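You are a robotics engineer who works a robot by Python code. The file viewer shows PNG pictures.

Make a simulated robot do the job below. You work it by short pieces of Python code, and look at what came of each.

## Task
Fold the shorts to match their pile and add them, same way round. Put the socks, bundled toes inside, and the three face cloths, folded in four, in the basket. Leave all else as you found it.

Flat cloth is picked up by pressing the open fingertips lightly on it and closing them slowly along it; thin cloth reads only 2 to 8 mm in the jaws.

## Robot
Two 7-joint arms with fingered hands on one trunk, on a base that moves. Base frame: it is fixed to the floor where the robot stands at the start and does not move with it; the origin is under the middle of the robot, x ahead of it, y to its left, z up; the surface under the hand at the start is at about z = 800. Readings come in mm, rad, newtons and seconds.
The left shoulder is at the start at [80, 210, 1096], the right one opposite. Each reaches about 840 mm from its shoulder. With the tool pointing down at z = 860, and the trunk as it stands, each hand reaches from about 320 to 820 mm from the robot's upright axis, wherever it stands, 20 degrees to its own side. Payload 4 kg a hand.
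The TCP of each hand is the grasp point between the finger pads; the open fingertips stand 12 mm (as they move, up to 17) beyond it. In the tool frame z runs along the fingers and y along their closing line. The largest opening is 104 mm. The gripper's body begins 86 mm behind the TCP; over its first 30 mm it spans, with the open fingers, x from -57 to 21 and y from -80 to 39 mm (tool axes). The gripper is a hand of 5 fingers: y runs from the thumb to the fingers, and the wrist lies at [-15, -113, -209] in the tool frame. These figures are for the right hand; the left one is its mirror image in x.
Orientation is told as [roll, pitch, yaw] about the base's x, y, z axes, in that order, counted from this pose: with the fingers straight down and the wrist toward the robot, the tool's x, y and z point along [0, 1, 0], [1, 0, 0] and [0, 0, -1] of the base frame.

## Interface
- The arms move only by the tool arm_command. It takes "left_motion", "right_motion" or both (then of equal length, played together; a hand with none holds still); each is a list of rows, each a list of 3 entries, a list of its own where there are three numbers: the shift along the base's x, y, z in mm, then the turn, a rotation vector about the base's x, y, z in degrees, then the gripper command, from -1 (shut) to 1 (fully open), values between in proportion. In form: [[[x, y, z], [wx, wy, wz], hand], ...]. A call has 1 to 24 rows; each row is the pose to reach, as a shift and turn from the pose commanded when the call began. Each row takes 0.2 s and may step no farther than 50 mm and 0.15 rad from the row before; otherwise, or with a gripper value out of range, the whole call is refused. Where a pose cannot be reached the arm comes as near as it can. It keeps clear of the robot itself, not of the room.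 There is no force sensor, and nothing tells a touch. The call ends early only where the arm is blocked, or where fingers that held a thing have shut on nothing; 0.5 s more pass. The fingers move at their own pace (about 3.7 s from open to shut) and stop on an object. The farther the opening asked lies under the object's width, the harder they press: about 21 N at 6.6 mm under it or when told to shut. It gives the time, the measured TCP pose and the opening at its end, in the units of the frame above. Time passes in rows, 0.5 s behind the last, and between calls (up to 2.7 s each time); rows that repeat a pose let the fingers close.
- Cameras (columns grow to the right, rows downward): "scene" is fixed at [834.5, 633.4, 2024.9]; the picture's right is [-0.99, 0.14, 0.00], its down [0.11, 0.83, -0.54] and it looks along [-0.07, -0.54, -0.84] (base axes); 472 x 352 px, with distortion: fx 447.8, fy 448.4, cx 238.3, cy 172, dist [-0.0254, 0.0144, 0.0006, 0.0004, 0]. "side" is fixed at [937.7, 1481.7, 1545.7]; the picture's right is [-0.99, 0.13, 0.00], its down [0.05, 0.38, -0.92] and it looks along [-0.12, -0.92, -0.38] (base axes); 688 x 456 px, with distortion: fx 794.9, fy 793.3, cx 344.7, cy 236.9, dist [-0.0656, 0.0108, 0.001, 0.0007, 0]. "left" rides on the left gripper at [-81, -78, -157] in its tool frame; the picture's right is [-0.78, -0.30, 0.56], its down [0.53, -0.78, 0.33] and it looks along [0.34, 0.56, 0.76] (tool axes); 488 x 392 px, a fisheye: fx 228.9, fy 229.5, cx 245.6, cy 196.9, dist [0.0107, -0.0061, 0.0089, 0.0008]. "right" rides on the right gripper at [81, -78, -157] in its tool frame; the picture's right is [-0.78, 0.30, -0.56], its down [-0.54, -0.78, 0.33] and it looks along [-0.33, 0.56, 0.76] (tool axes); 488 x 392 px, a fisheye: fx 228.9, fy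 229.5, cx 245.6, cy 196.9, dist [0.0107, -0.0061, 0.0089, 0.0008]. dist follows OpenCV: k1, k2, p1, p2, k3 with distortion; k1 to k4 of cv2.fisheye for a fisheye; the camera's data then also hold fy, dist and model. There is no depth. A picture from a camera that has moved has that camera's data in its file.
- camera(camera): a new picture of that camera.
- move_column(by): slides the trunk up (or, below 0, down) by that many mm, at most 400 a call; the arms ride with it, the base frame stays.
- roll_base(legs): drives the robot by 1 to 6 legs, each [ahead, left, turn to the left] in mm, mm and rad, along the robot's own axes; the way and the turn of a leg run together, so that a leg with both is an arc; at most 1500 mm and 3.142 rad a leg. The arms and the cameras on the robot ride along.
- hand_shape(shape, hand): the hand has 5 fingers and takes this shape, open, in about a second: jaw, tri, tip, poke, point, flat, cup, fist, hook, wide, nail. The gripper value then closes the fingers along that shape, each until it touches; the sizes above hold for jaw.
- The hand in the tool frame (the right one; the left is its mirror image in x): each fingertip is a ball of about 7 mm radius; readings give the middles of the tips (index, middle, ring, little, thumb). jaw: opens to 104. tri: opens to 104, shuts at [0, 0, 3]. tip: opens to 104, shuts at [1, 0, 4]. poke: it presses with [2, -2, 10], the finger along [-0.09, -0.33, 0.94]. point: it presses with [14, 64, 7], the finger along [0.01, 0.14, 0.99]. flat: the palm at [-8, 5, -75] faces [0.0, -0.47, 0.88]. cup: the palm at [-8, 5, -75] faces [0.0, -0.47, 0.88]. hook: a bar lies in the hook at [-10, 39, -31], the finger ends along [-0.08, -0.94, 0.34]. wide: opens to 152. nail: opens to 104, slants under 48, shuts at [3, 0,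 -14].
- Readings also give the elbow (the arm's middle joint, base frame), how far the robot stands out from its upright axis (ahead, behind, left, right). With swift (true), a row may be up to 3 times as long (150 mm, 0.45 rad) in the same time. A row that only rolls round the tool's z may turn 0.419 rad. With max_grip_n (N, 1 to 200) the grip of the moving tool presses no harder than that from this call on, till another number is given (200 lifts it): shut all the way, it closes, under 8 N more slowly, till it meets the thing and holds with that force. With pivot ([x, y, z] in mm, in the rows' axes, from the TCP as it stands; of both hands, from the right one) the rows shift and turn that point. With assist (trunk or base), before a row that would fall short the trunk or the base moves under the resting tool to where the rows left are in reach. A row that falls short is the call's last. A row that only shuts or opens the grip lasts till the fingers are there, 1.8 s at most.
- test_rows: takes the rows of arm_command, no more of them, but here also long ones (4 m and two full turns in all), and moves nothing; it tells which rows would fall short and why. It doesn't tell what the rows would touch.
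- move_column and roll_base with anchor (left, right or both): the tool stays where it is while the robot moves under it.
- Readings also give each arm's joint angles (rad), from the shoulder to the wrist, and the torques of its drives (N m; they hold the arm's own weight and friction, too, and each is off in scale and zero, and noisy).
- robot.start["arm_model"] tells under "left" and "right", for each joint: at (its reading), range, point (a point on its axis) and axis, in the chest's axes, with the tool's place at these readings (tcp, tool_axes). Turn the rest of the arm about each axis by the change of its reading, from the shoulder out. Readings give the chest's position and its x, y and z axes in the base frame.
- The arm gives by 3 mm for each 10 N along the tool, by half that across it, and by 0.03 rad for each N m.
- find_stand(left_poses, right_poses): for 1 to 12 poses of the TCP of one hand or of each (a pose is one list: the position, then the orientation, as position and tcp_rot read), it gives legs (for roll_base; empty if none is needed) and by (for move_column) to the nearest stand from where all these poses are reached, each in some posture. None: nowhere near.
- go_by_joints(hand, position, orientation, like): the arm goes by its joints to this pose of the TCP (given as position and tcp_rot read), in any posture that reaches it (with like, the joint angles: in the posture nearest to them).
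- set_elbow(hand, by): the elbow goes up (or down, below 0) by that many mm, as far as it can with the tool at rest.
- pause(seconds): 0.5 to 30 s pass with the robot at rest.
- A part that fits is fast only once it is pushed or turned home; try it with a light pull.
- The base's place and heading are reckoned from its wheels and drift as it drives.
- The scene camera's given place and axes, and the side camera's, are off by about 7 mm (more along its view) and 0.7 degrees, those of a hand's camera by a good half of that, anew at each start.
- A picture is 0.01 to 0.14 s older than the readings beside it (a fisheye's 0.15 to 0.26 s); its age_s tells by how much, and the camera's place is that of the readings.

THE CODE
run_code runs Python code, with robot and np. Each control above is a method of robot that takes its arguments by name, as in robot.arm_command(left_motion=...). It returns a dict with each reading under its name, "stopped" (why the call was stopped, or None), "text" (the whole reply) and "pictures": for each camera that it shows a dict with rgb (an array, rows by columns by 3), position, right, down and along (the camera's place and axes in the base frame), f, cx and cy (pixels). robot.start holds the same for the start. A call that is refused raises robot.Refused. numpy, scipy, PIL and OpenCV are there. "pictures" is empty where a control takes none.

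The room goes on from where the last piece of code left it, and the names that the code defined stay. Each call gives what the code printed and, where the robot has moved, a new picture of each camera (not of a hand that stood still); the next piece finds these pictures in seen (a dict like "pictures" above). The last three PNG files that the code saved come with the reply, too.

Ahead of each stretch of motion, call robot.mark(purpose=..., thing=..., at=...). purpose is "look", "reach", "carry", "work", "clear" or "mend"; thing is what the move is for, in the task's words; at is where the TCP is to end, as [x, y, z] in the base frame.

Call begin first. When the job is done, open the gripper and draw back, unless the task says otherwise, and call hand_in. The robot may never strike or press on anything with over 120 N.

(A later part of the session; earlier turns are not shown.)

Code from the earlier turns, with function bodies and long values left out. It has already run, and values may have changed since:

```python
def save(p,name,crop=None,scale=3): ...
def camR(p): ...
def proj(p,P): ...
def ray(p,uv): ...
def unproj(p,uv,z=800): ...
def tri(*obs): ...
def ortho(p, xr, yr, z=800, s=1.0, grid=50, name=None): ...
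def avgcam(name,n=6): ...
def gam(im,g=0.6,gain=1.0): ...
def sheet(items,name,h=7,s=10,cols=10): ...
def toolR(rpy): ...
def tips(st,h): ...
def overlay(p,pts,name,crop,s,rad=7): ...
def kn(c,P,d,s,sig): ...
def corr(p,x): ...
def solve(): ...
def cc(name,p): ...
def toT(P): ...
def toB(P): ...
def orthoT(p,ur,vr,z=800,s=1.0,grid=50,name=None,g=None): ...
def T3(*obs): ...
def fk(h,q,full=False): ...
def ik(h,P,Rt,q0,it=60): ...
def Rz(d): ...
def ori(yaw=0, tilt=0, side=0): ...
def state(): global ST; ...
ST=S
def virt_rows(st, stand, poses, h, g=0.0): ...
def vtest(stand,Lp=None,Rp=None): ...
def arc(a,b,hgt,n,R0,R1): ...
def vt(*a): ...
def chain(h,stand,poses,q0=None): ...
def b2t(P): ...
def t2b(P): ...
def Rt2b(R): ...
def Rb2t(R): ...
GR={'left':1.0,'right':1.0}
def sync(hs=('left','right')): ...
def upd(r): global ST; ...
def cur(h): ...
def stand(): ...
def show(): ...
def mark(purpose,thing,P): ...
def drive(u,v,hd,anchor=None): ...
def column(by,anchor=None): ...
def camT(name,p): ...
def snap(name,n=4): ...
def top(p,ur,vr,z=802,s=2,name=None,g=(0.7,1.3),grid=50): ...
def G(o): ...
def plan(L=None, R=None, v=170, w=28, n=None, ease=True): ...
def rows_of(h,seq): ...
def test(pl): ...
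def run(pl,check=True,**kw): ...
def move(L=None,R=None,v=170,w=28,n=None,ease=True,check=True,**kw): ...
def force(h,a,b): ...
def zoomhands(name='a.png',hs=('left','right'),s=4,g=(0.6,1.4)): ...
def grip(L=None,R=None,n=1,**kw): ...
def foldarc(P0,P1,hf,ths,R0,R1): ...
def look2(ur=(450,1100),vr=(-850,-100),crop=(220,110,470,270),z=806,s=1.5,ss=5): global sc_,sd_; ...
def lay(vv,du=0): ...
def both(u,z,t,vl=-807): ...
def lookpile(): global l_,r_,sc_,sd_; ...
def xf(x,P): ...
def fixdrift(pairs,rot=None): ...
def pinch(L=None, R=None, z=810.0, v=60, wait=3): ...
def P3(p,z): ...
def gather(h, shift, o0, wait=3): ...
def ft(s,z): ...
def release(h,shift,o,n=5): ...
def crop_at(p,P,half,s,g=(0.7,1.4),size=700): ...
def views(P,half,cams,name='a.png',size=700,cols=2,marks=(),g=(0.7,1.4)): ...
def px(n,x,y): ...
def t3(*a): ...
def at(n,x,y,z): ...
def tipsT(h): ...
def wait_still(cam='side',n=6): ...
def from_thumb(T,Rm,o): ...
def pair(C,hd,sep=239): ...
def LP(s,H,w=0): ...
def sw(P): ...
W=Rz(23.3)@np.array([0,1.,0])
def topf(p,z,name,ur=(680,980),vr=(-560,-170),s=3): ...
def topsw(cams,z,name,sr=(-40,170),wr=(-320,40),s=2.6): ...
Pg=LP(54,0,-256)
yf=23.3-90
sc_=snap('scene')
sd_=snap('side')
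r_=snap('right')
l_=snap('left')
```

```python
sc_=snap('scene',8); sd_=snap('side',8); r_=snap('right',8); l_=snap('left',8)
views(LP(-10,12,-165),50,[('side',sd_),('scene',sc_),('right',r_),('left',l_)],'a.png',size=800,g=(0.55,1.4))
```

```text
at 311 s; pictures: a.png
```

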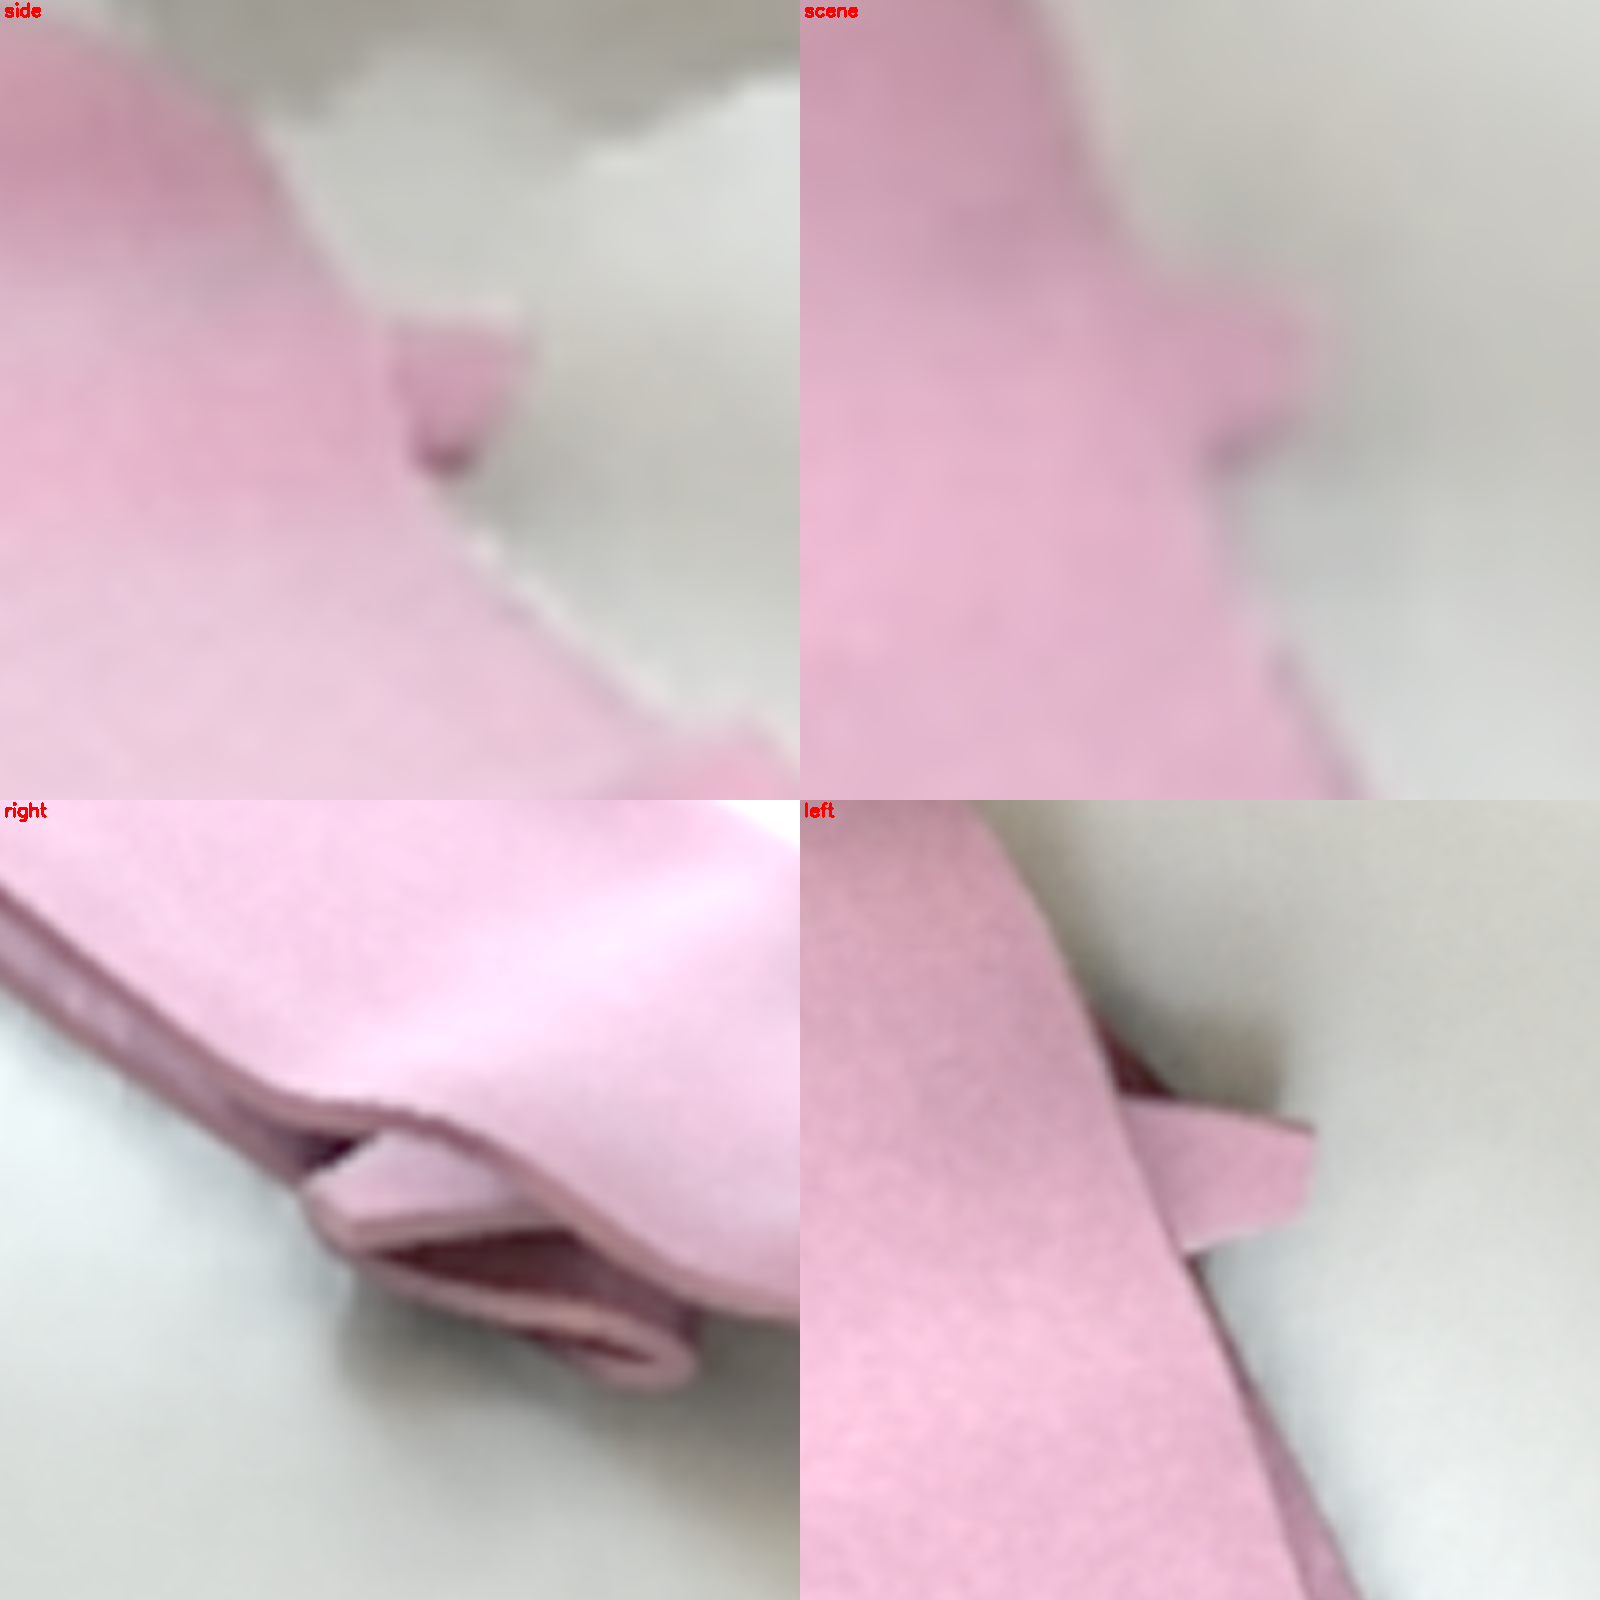

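```python
print('corner',sw(t3(('side',530,320),('right',350,1235),('left',1314,1132))[0]))
print('tab left',sw(t3(('right',303,1190),('left',1300,1215))[0]))
print('root',sw(t3(('right',530,1205),('left',1120,1097))[0]))
Rp=ori(yf,0)
mark('mend','pink face cloth',LP(56,17,-251))
pl=plan(L=[(LP(57,30,-246),ori(yf,-8)),(LP(56,17,-251),ori(yf,-8))],v=70)
P,Rm,g=pl['left'][-1]; pl['left']+=[(P,Rm,G(20))]*4
run(pl)
mark('mend','pink face cloth',LP(50,13,-48))
move(L=[(LP(56,45,-250),ori(yf,-6),22),(LP(54,62,-150),Rp,22),(LP(50,42,-55),ori(yf,2),22),(LP(50,13,-48),ori(yf,2),22)],v=130); show()
print(tips(ST,'left')[:,2]-7)
sc_=snap('scene'); sd_=snap('side'); r_=snap('right'); l_=snap('left')
views(LP(35,10,-190),110,[('side',sd_),('scene',sc_),('right',r_),('left',l_)],'a.png',size=750,g=(0.6,1.3))
```

```text
corner [ -26.8 -164.7   19.9]
tab left [ -19.9 -156.5   14.1]
root [  -8.  -179.9   20.9]
left tcp [ 778.9 -289.2  817.4] err [-1.   0.6  1.4] open 21.8 elbow [ 560.   23. 1159.] q [ 0.78  1.4  -2.04  1.48  1.98 -0.51 -0.82] tq [ 1.   10.81  3.26  0.51 -0.03  0.14  0.31]
right tcp [ 777.1 -524.1  862.7] err [-0.2 -0.1 -0.3] open 28.1 elbow [ 325. -554.  912.] q [ 1.17 -0.25 -1.02  1.96  0.44 -0.93 -0.74] tq [ 0.4  -0.5  -1.3   5.84  0.74  1.13  0.12]
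stand [ 292.5 -417.1    1.1 1200.6] t 316.4
[807.08 806.48 811.4  822.97 806.37]
at 316 s; pictures: scene, left, side, a.png
```

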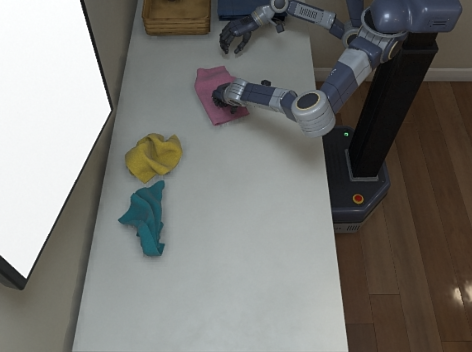

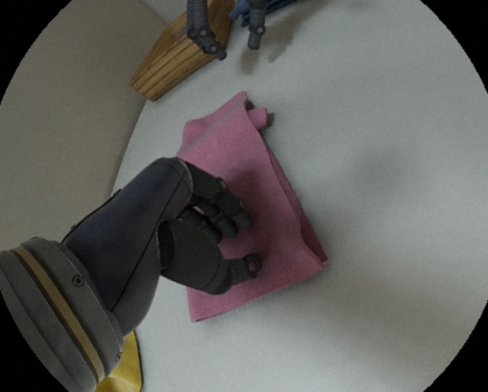

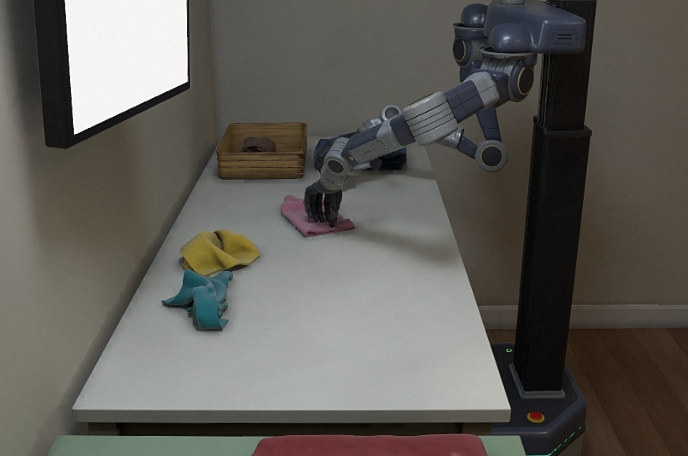

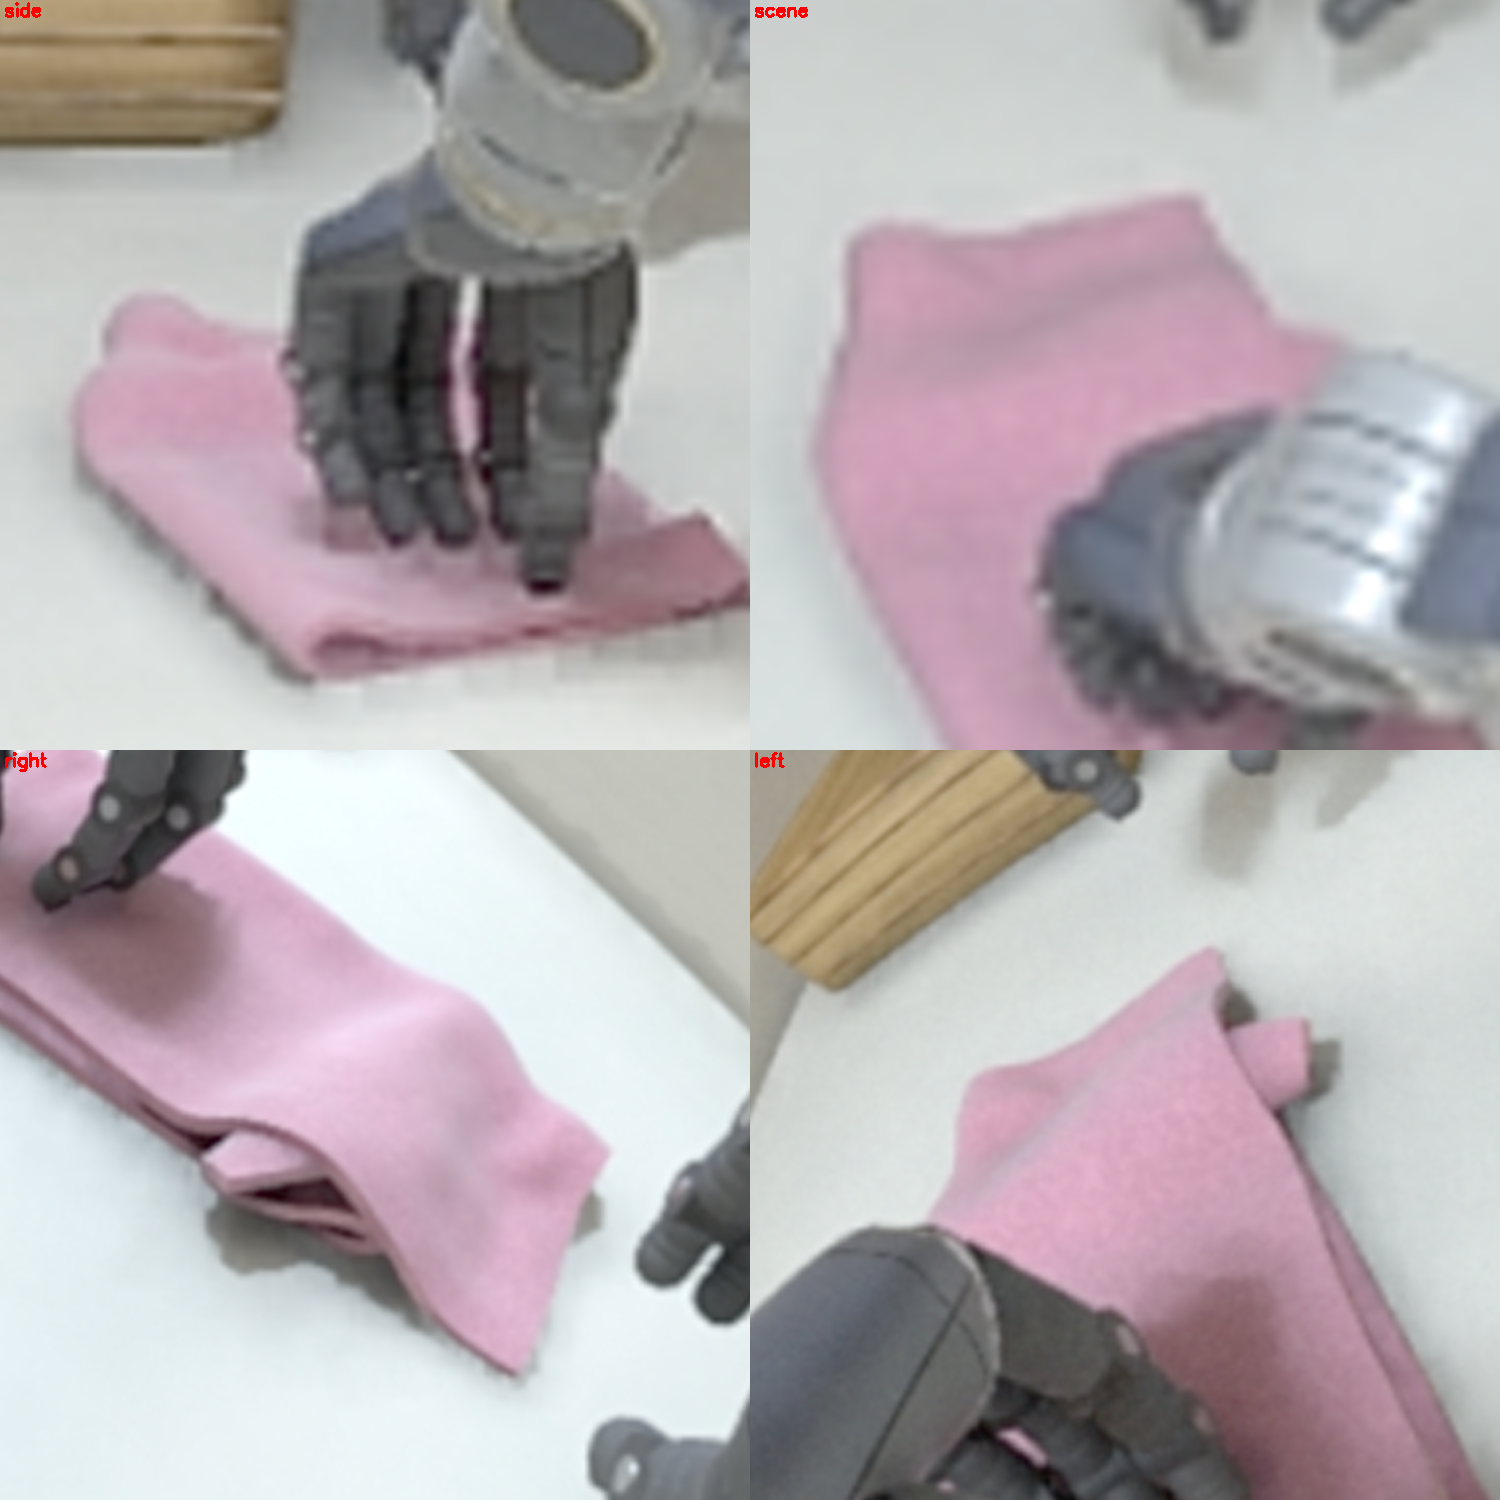

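```python
mark('mend','pink face cloth',LP(-17,10,-165))
r=robot.hand_shape(shape='poke',hand='right'); upd(r); print(r['text'][:200]); print(ST['right_opening'],np.array(ST['right_fingertips']))
Rk=ori(50,32)
def from_tip(T,Rm): return np.array(T,float)-Rm@np.array(ST['right_fingertips'][0],float)
GR['right']=1.0
move(R=[(from_tip(LP(-30,55,-190),ori(42,30)),ori(42,30)),(from_tip(LP(-19,34,-166),Rk),Rk)],v=110); show()
print([sw(p) for p in tipsT('right')])
sc_=snap('scene'); sd_=snap('side'); r_=snap('right'); l_=snap('left')
views(LP(-10,20,-175),70,[('side',sd_),('scene',sc_),('right',r_),('left',l_)],'a.png',size=750,g=(0.6,1.3),marks=[LP(-17,20,-165),LP(-17,0,-165)])
```

```text
time_s: 318.0
left_position: [734.4, -411.9, 817.2]
left_tcp_rot: [0.0, -0.038, -1.33]
left_opening: 22.4
left_shape: jaw
left_fingertips: [[-6.0, 17.9, 4.0], [10.8, 17.8, 4.6], [28.2, 18.4, -0.3], [4
0.0 [[  2.3   6.    3.9]
 [ -9.1  -2.8 -44.8]
 [-24.9  -8.1 -49.7]
 [-38.4  -9.  -55.7]
 [  9.5   0.5 -39. ]]
left tcp [ 778.8 -289.5  817.3] err [-1.1  0.4  1.3] open 23.1 elbow [ 560.   23. 1160.] q [ 0.78  1.4  -2.04  1.48  1.97 -0.51 -0.81] tq [1.46 9.95 3.46 0.56 0.02 0.21 0.2 ]
right tcp [ 760.9 -432.5  836.6] err [ 0.5 -0.1 -0.5] open 0.0 elbow [ 342. -601.  903.] q [ 1.01 -0.09 -1.01  1.73  0.95 -0.97 -1.15] tq [ 0.3   0.9  -1.06  6.14  0.93  0.67  0.17]
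stand [ 292.5 -417.1    1.1 1200.4] t 319.9
[array([ -24.5, -170.1,   30.7]), array([ -45.3, -191.8,   72.1]), array([ -43.8, -209.6,   76.7]), array([ -43.4, -222.4,   81.9]), array([ -48.6, -177. ,   67.1])]
at 320 s; pictures: scene, right, side, a.png
```

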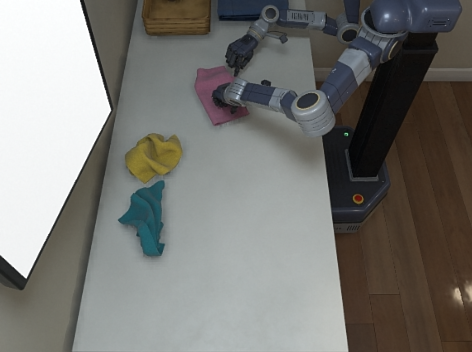

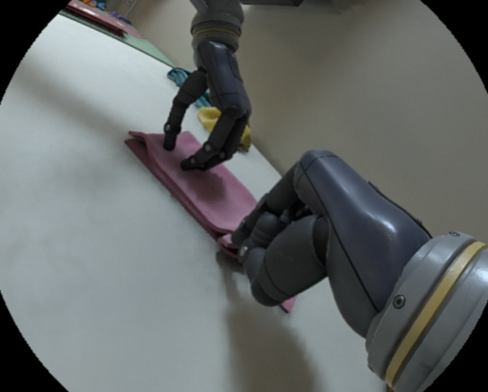

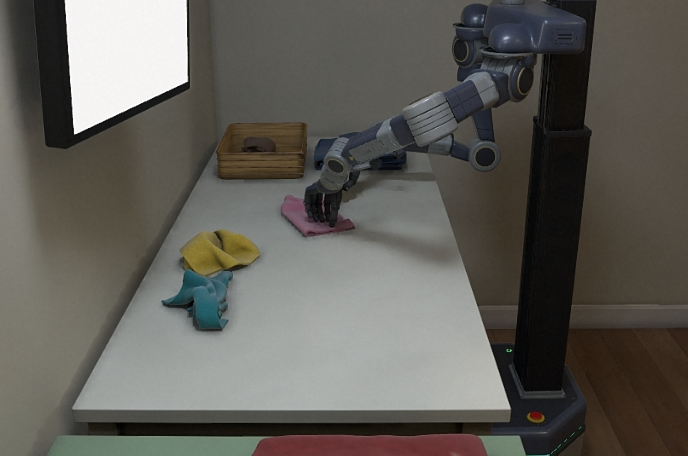

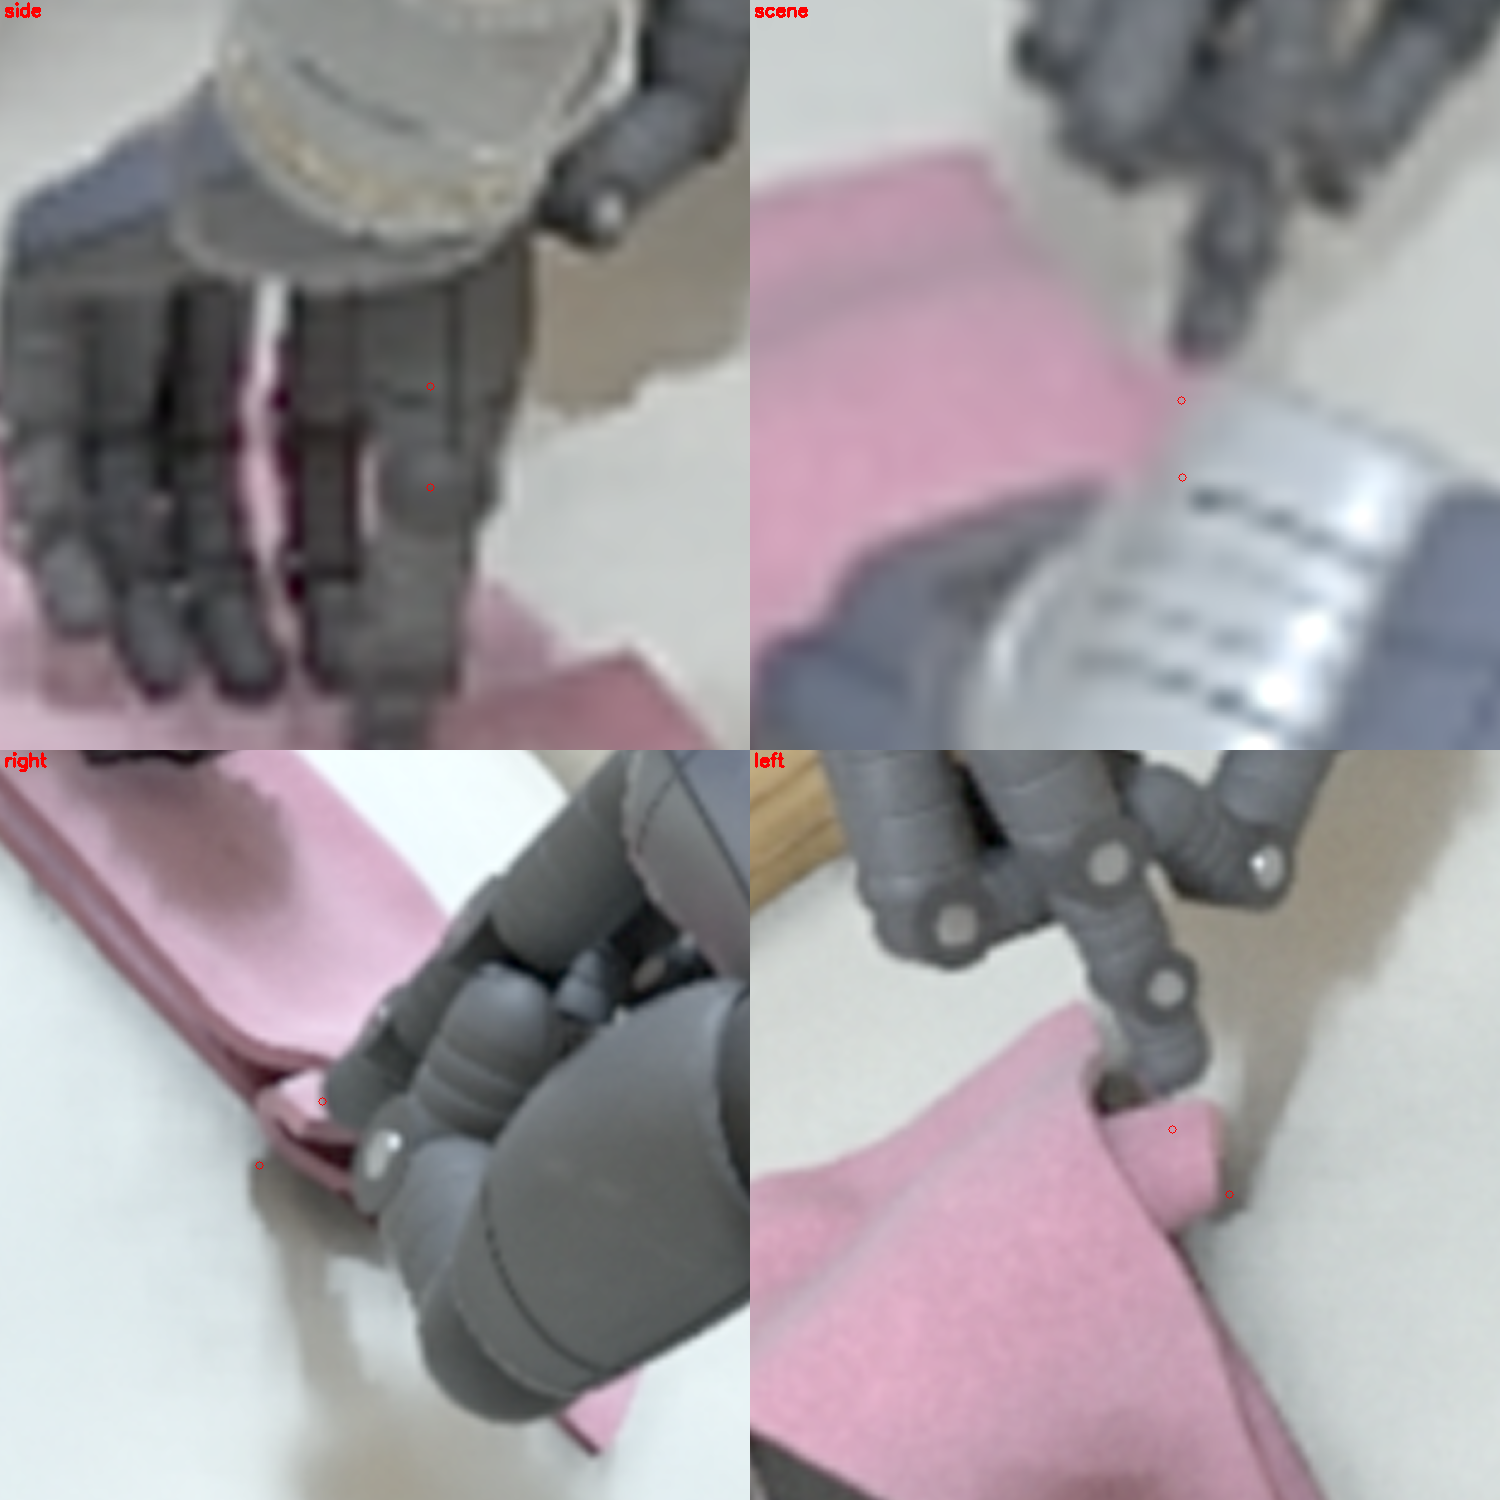

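```python
mark('mend','pink face cloth',from_tip(LP(-10,8,-262),Rk))
move(R=[(from_tip(LP(-18,24,-164),Rk),Rk),(from_tip(LP(-16,8,-164),Rk),Rk),(from_tip(LP(-17,7.5,-175),Rk),Rk),(from_tip(LP(-21,7.5,-220),Rk),Rk),(from_tip(LP(-12,7.5,-260),Rk),Rk)],v=55); show()
print([sw(p) for p in tipsT('right')][0])
sc_=snap('scene'); sd_=snap('side'); r_=snap('right'); l_=snap('left')
views(LP(25,10,-210),100,[('side',sd_),('scene',sc_),('right',r_),('left',l_)],'a.png',size=750,g=(0.6,1.3))
```

```text
left tcp [ 779.  -289.8  817.4] err [-0.9 -0.   1.4] open 21.4 elbow [ 560.   23. 1159.] q [ 0.78  1.41 -2.04  1.48  1.97 -0.51 -0.81] tq [ 1.23 10.42  3.4   0.2  -0.04  0.18  0.3 ]
right tcp [ 808.1 -510.5  812.7] err [ 0.3 -0.3 -0.7] open 0.0 elbow [ 385. -671.  904.] q [ 1.05  0.19 -1.    1.5   1.25 -0.97 -1.26] tq [0.77 3.38 0.97 6.23 0.98 0.45 0.09]
stand [ 292.5 -417.1    1.1 1200. ] t 322.9
[  -9.2 -258.3    7. ]
at 323 s; pictures: scene, right, side, a.png
```

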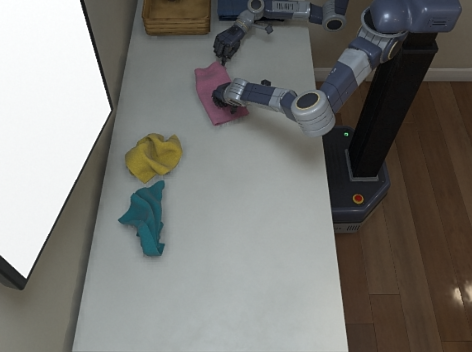

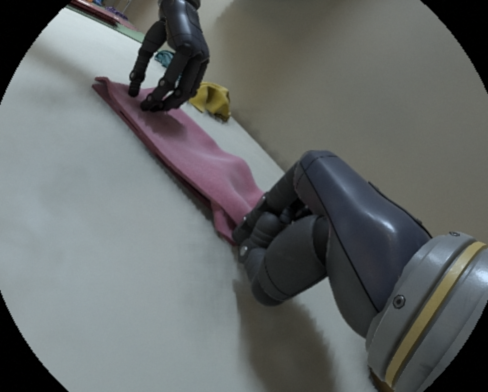

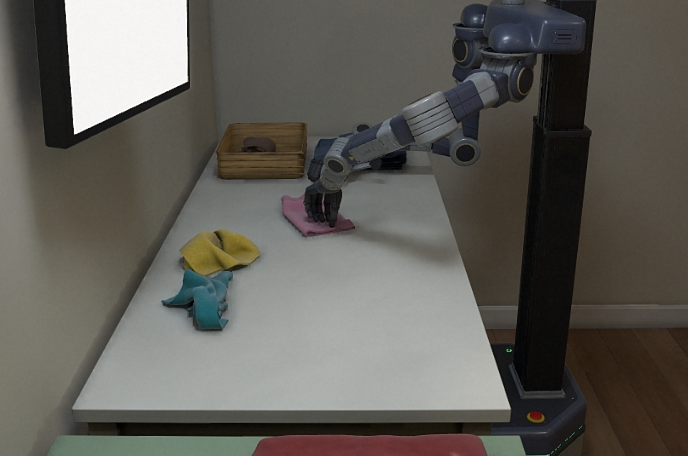

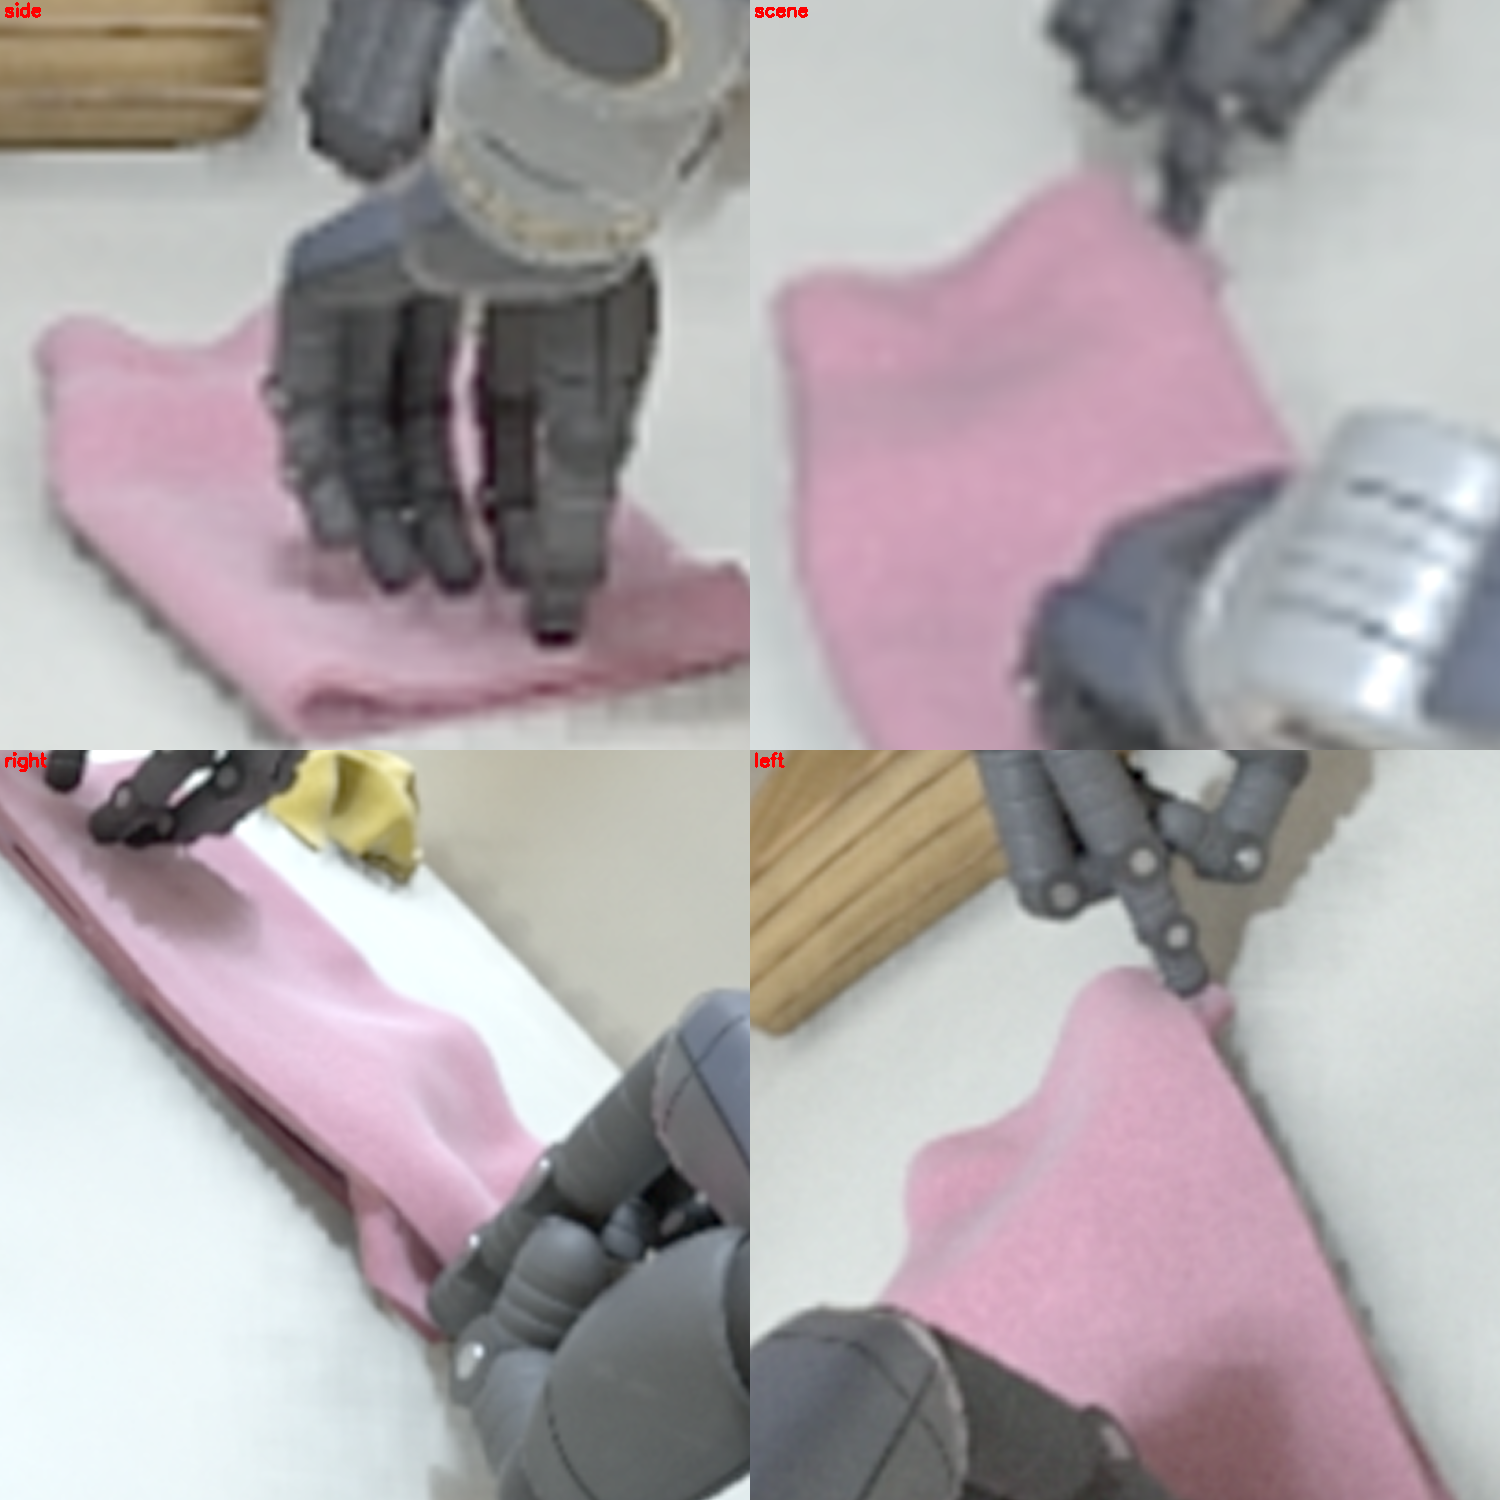

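```python
mark('mend','pink face cloth',from_tip(LP(-20,70,-265),ori(70,18)))
move(R=[(from_tip(LP(-12,7.5,-277),Rk),Rk),(from_tip(LP(-18,22,-283),Rk),Rk),(from_tip(LP(-15,75,-270),ori(68,18)),ori(68,18))],v=70,w=35); show()
sc_=snap('scene'); sd_=snap('side'); r_=snap('right'); l_=snap('left')
views(LP(40,10,-200),120,[('side',sd_),('scene',sc_),('right',r_),('left',l_)],'a.png',size=750,g=(0.6,1.3))
topsw([('scene',sc_),('right',r_)],805,'b.png')
```

```text
left tcp [ 778.9 -289.6  817.2] err [-1.   0.2  1.2] open 23.8 elbow [ 560.   23. 1160.] q [ 0.78  1.41 -2.05  1.48  1.97 -0.51 -0.81] tq [ 1.45 10.4   3.64  0.67  0.05  0.2   0.2 ]
right tcp [ 809.1 -522.9  881.1] err [ 0.1 -0.  -0.4] open 0.0 elbow [ 481. -762.  955.] q [ 0.85  0.65 -1.01  1.48  1.34 -1.26 -0.99] tq [0.77 7.94 2.58 4.65 0.99 0.79 0.07]
stand [ 292.5 -417.1    1.1 1200. ] t 325.1
at 325 s; pictures: scene, right, side, a.png, b.png
```

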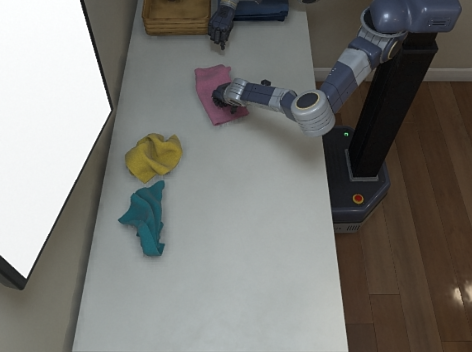

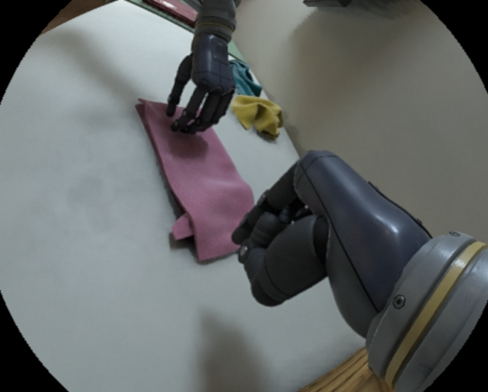

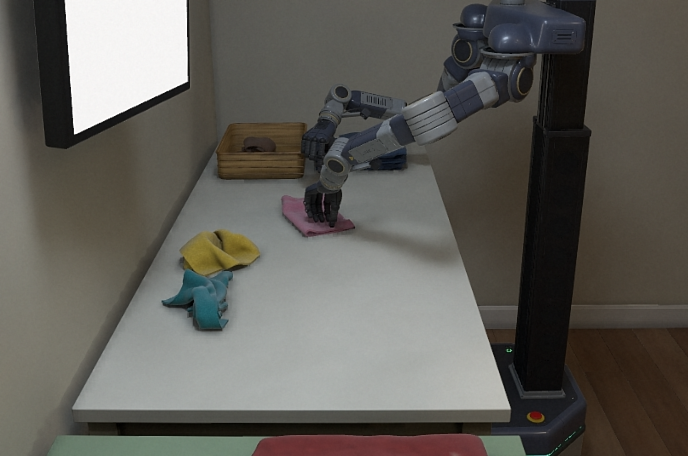

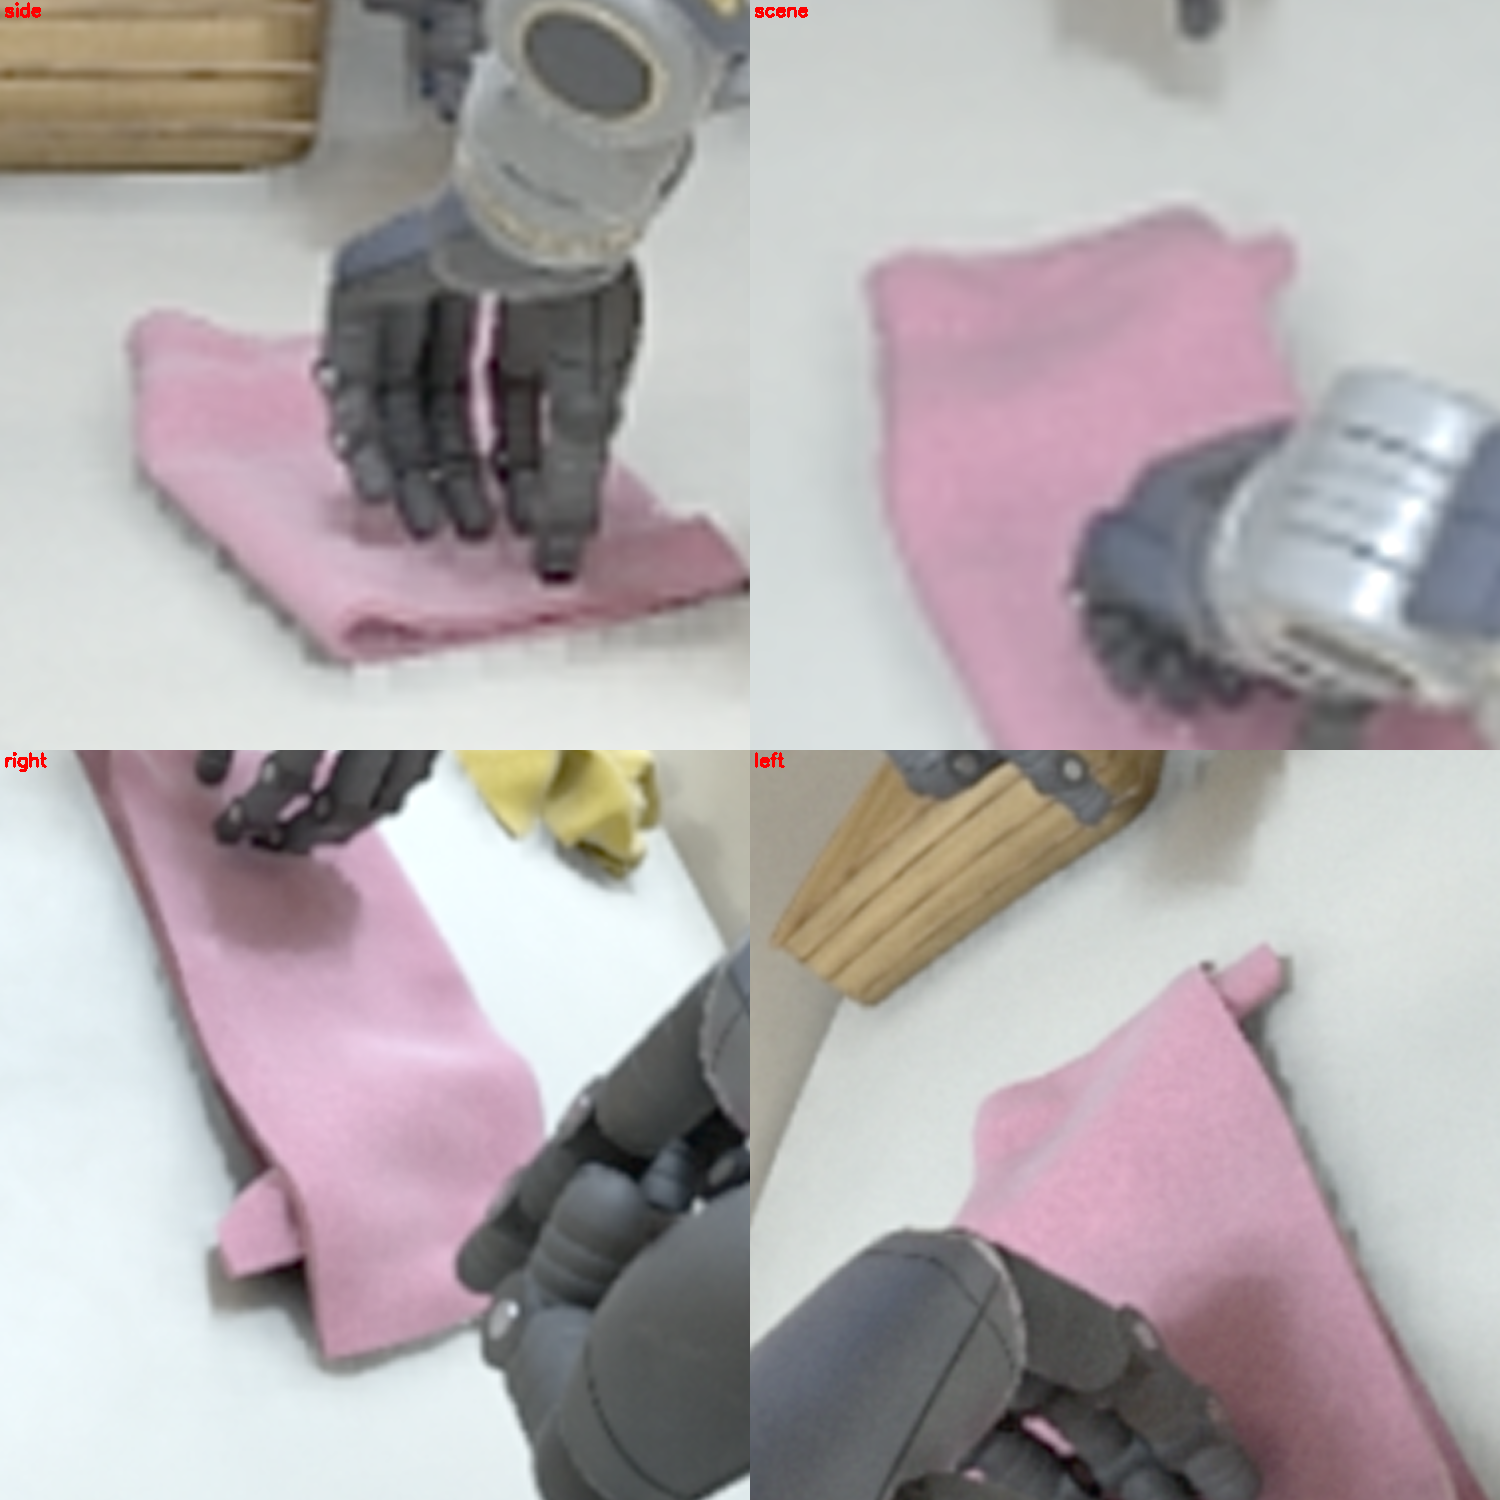

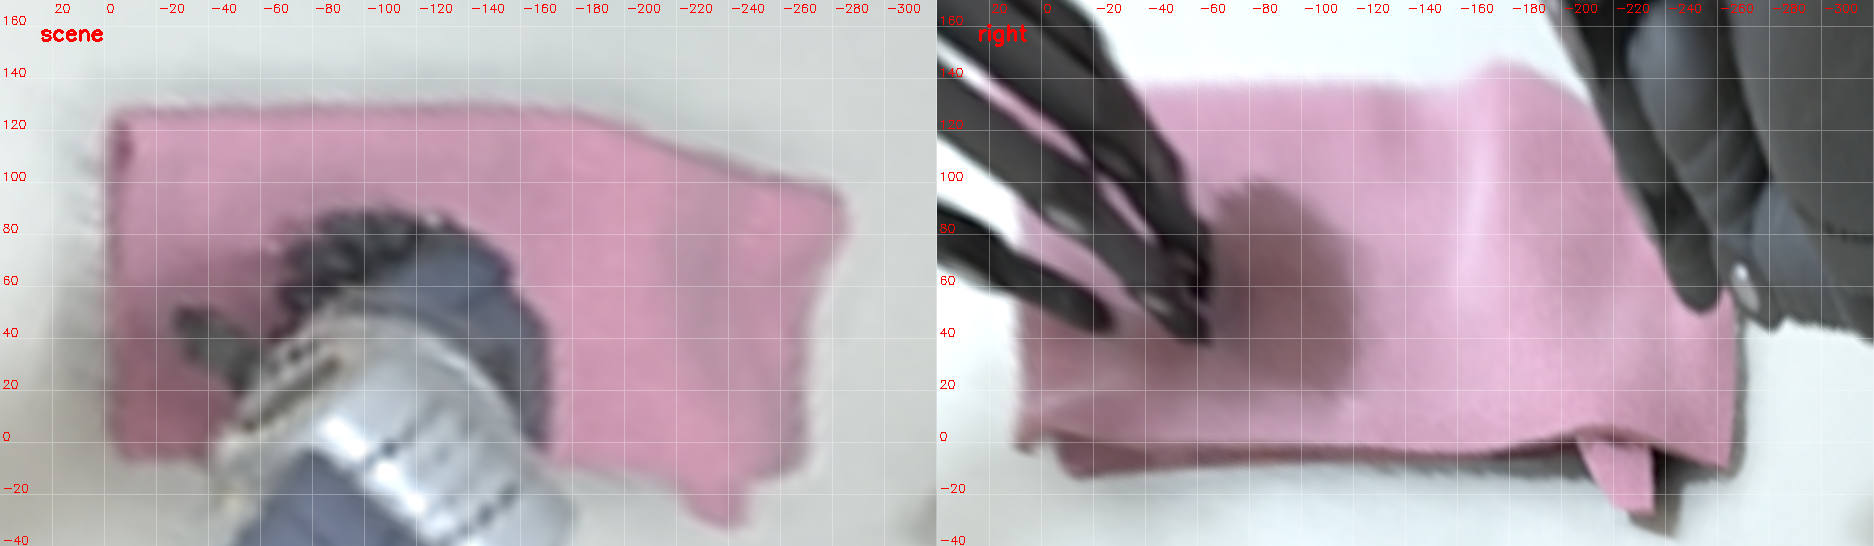

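```python
c1=t3(('right',232,1279),('left',1268,942),('scene',1290,235)); c2=t3(('right',220,1232),('left',1285,985)); c3=t3(('right',272,1170),('left',1236,1018))
print(sw(c1[0]),c1[1],sw(c2[0]),c2[1],sw(c3[0]),c3[1])
mark('mend','pink face cloth',LP(-20,45,-226))
r=robot.hand_shape(shape='tip',hand='right'); upd(r); GR['right']=1.0; print(ST['right_opening'],np.array(ST['right_fingertips']))
Rk=ori(105,3,-18)
move(R=[(LP(-22,68,-250),ori(88,10,-8),50),(LP(-21,45,-226),Rk,32)],n=13); show()
print(np.array(ST['right_fingertips'])); print([sw(p) for p in tipsT('right')])
sc_=snap('scene'); sd_=snap('side'); r_=snap('right'); l_=snap('left')
views(LP(-15,20,-226),70,[('side',sd_),('scene',sc_),('right',r_),('left',l_)],'a.png',size=750,g=(0.6,1.3),marks=[LP(-21,12,-226)])
```

```text
[ -30.7 -237.7    7.7] [0.2, 1.1, 1.1] [ -24.6 -221.5    0.3] [0.9, 0.9] [  -6.5 -210.     9.5] [1.2, 1.2]
98.3 [[ -0.2  58.3   2.4]
 [ -8.6  -3.8 -47.6]
 [-25.2  -7.  -55. ]
 [-35.1  -8.9 -62.1]
 [  0.4 -55.8   3.5]]
left tcp [ 778.9 -289.6  817.4] err [-1.   0.2  1.4] open 20.5 elbow [ 560.   24. 1160.] q [ 0.78  1.41 -2.04  1.48  1.97 -0.51 -0.81] tq [ 1.82 10.43  3.42  0.57  0.    0.22  0.21]
right tcp [ 785.2 -482.2  847.2] err [ 0.1 -0.8 -0.8] open 28.7 elbow [ 515. -759.  971.] q [ 0.71  0.73 -1.13  1.46  1.29 -1.34 -1.46] tq [0.29 9.28 3.4  4.16 0.92 0.58 0.13]
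stand [ 292.5 -417.1    1.1 1200. ] t 329.1
[[  0.3  22.5   3.7]
 [ -8.6  -3.8 -47.6]
 [-25.2  -7.  -55. ]
 [-37.5  -7.9 -62.4]
 [  0.  -24.5   4.1]]
[array([ -17.2, -204.5,   41.8]), array([ -28.4, -232.1,   91.9]), array([ -15.5, -237.8,  103.8]), array([  -6.4, -240.6,  114.6]), array([ -23.4, -251. ,   39. ])]
at 329 s; pictures: scene, right, left, side, a.png
```

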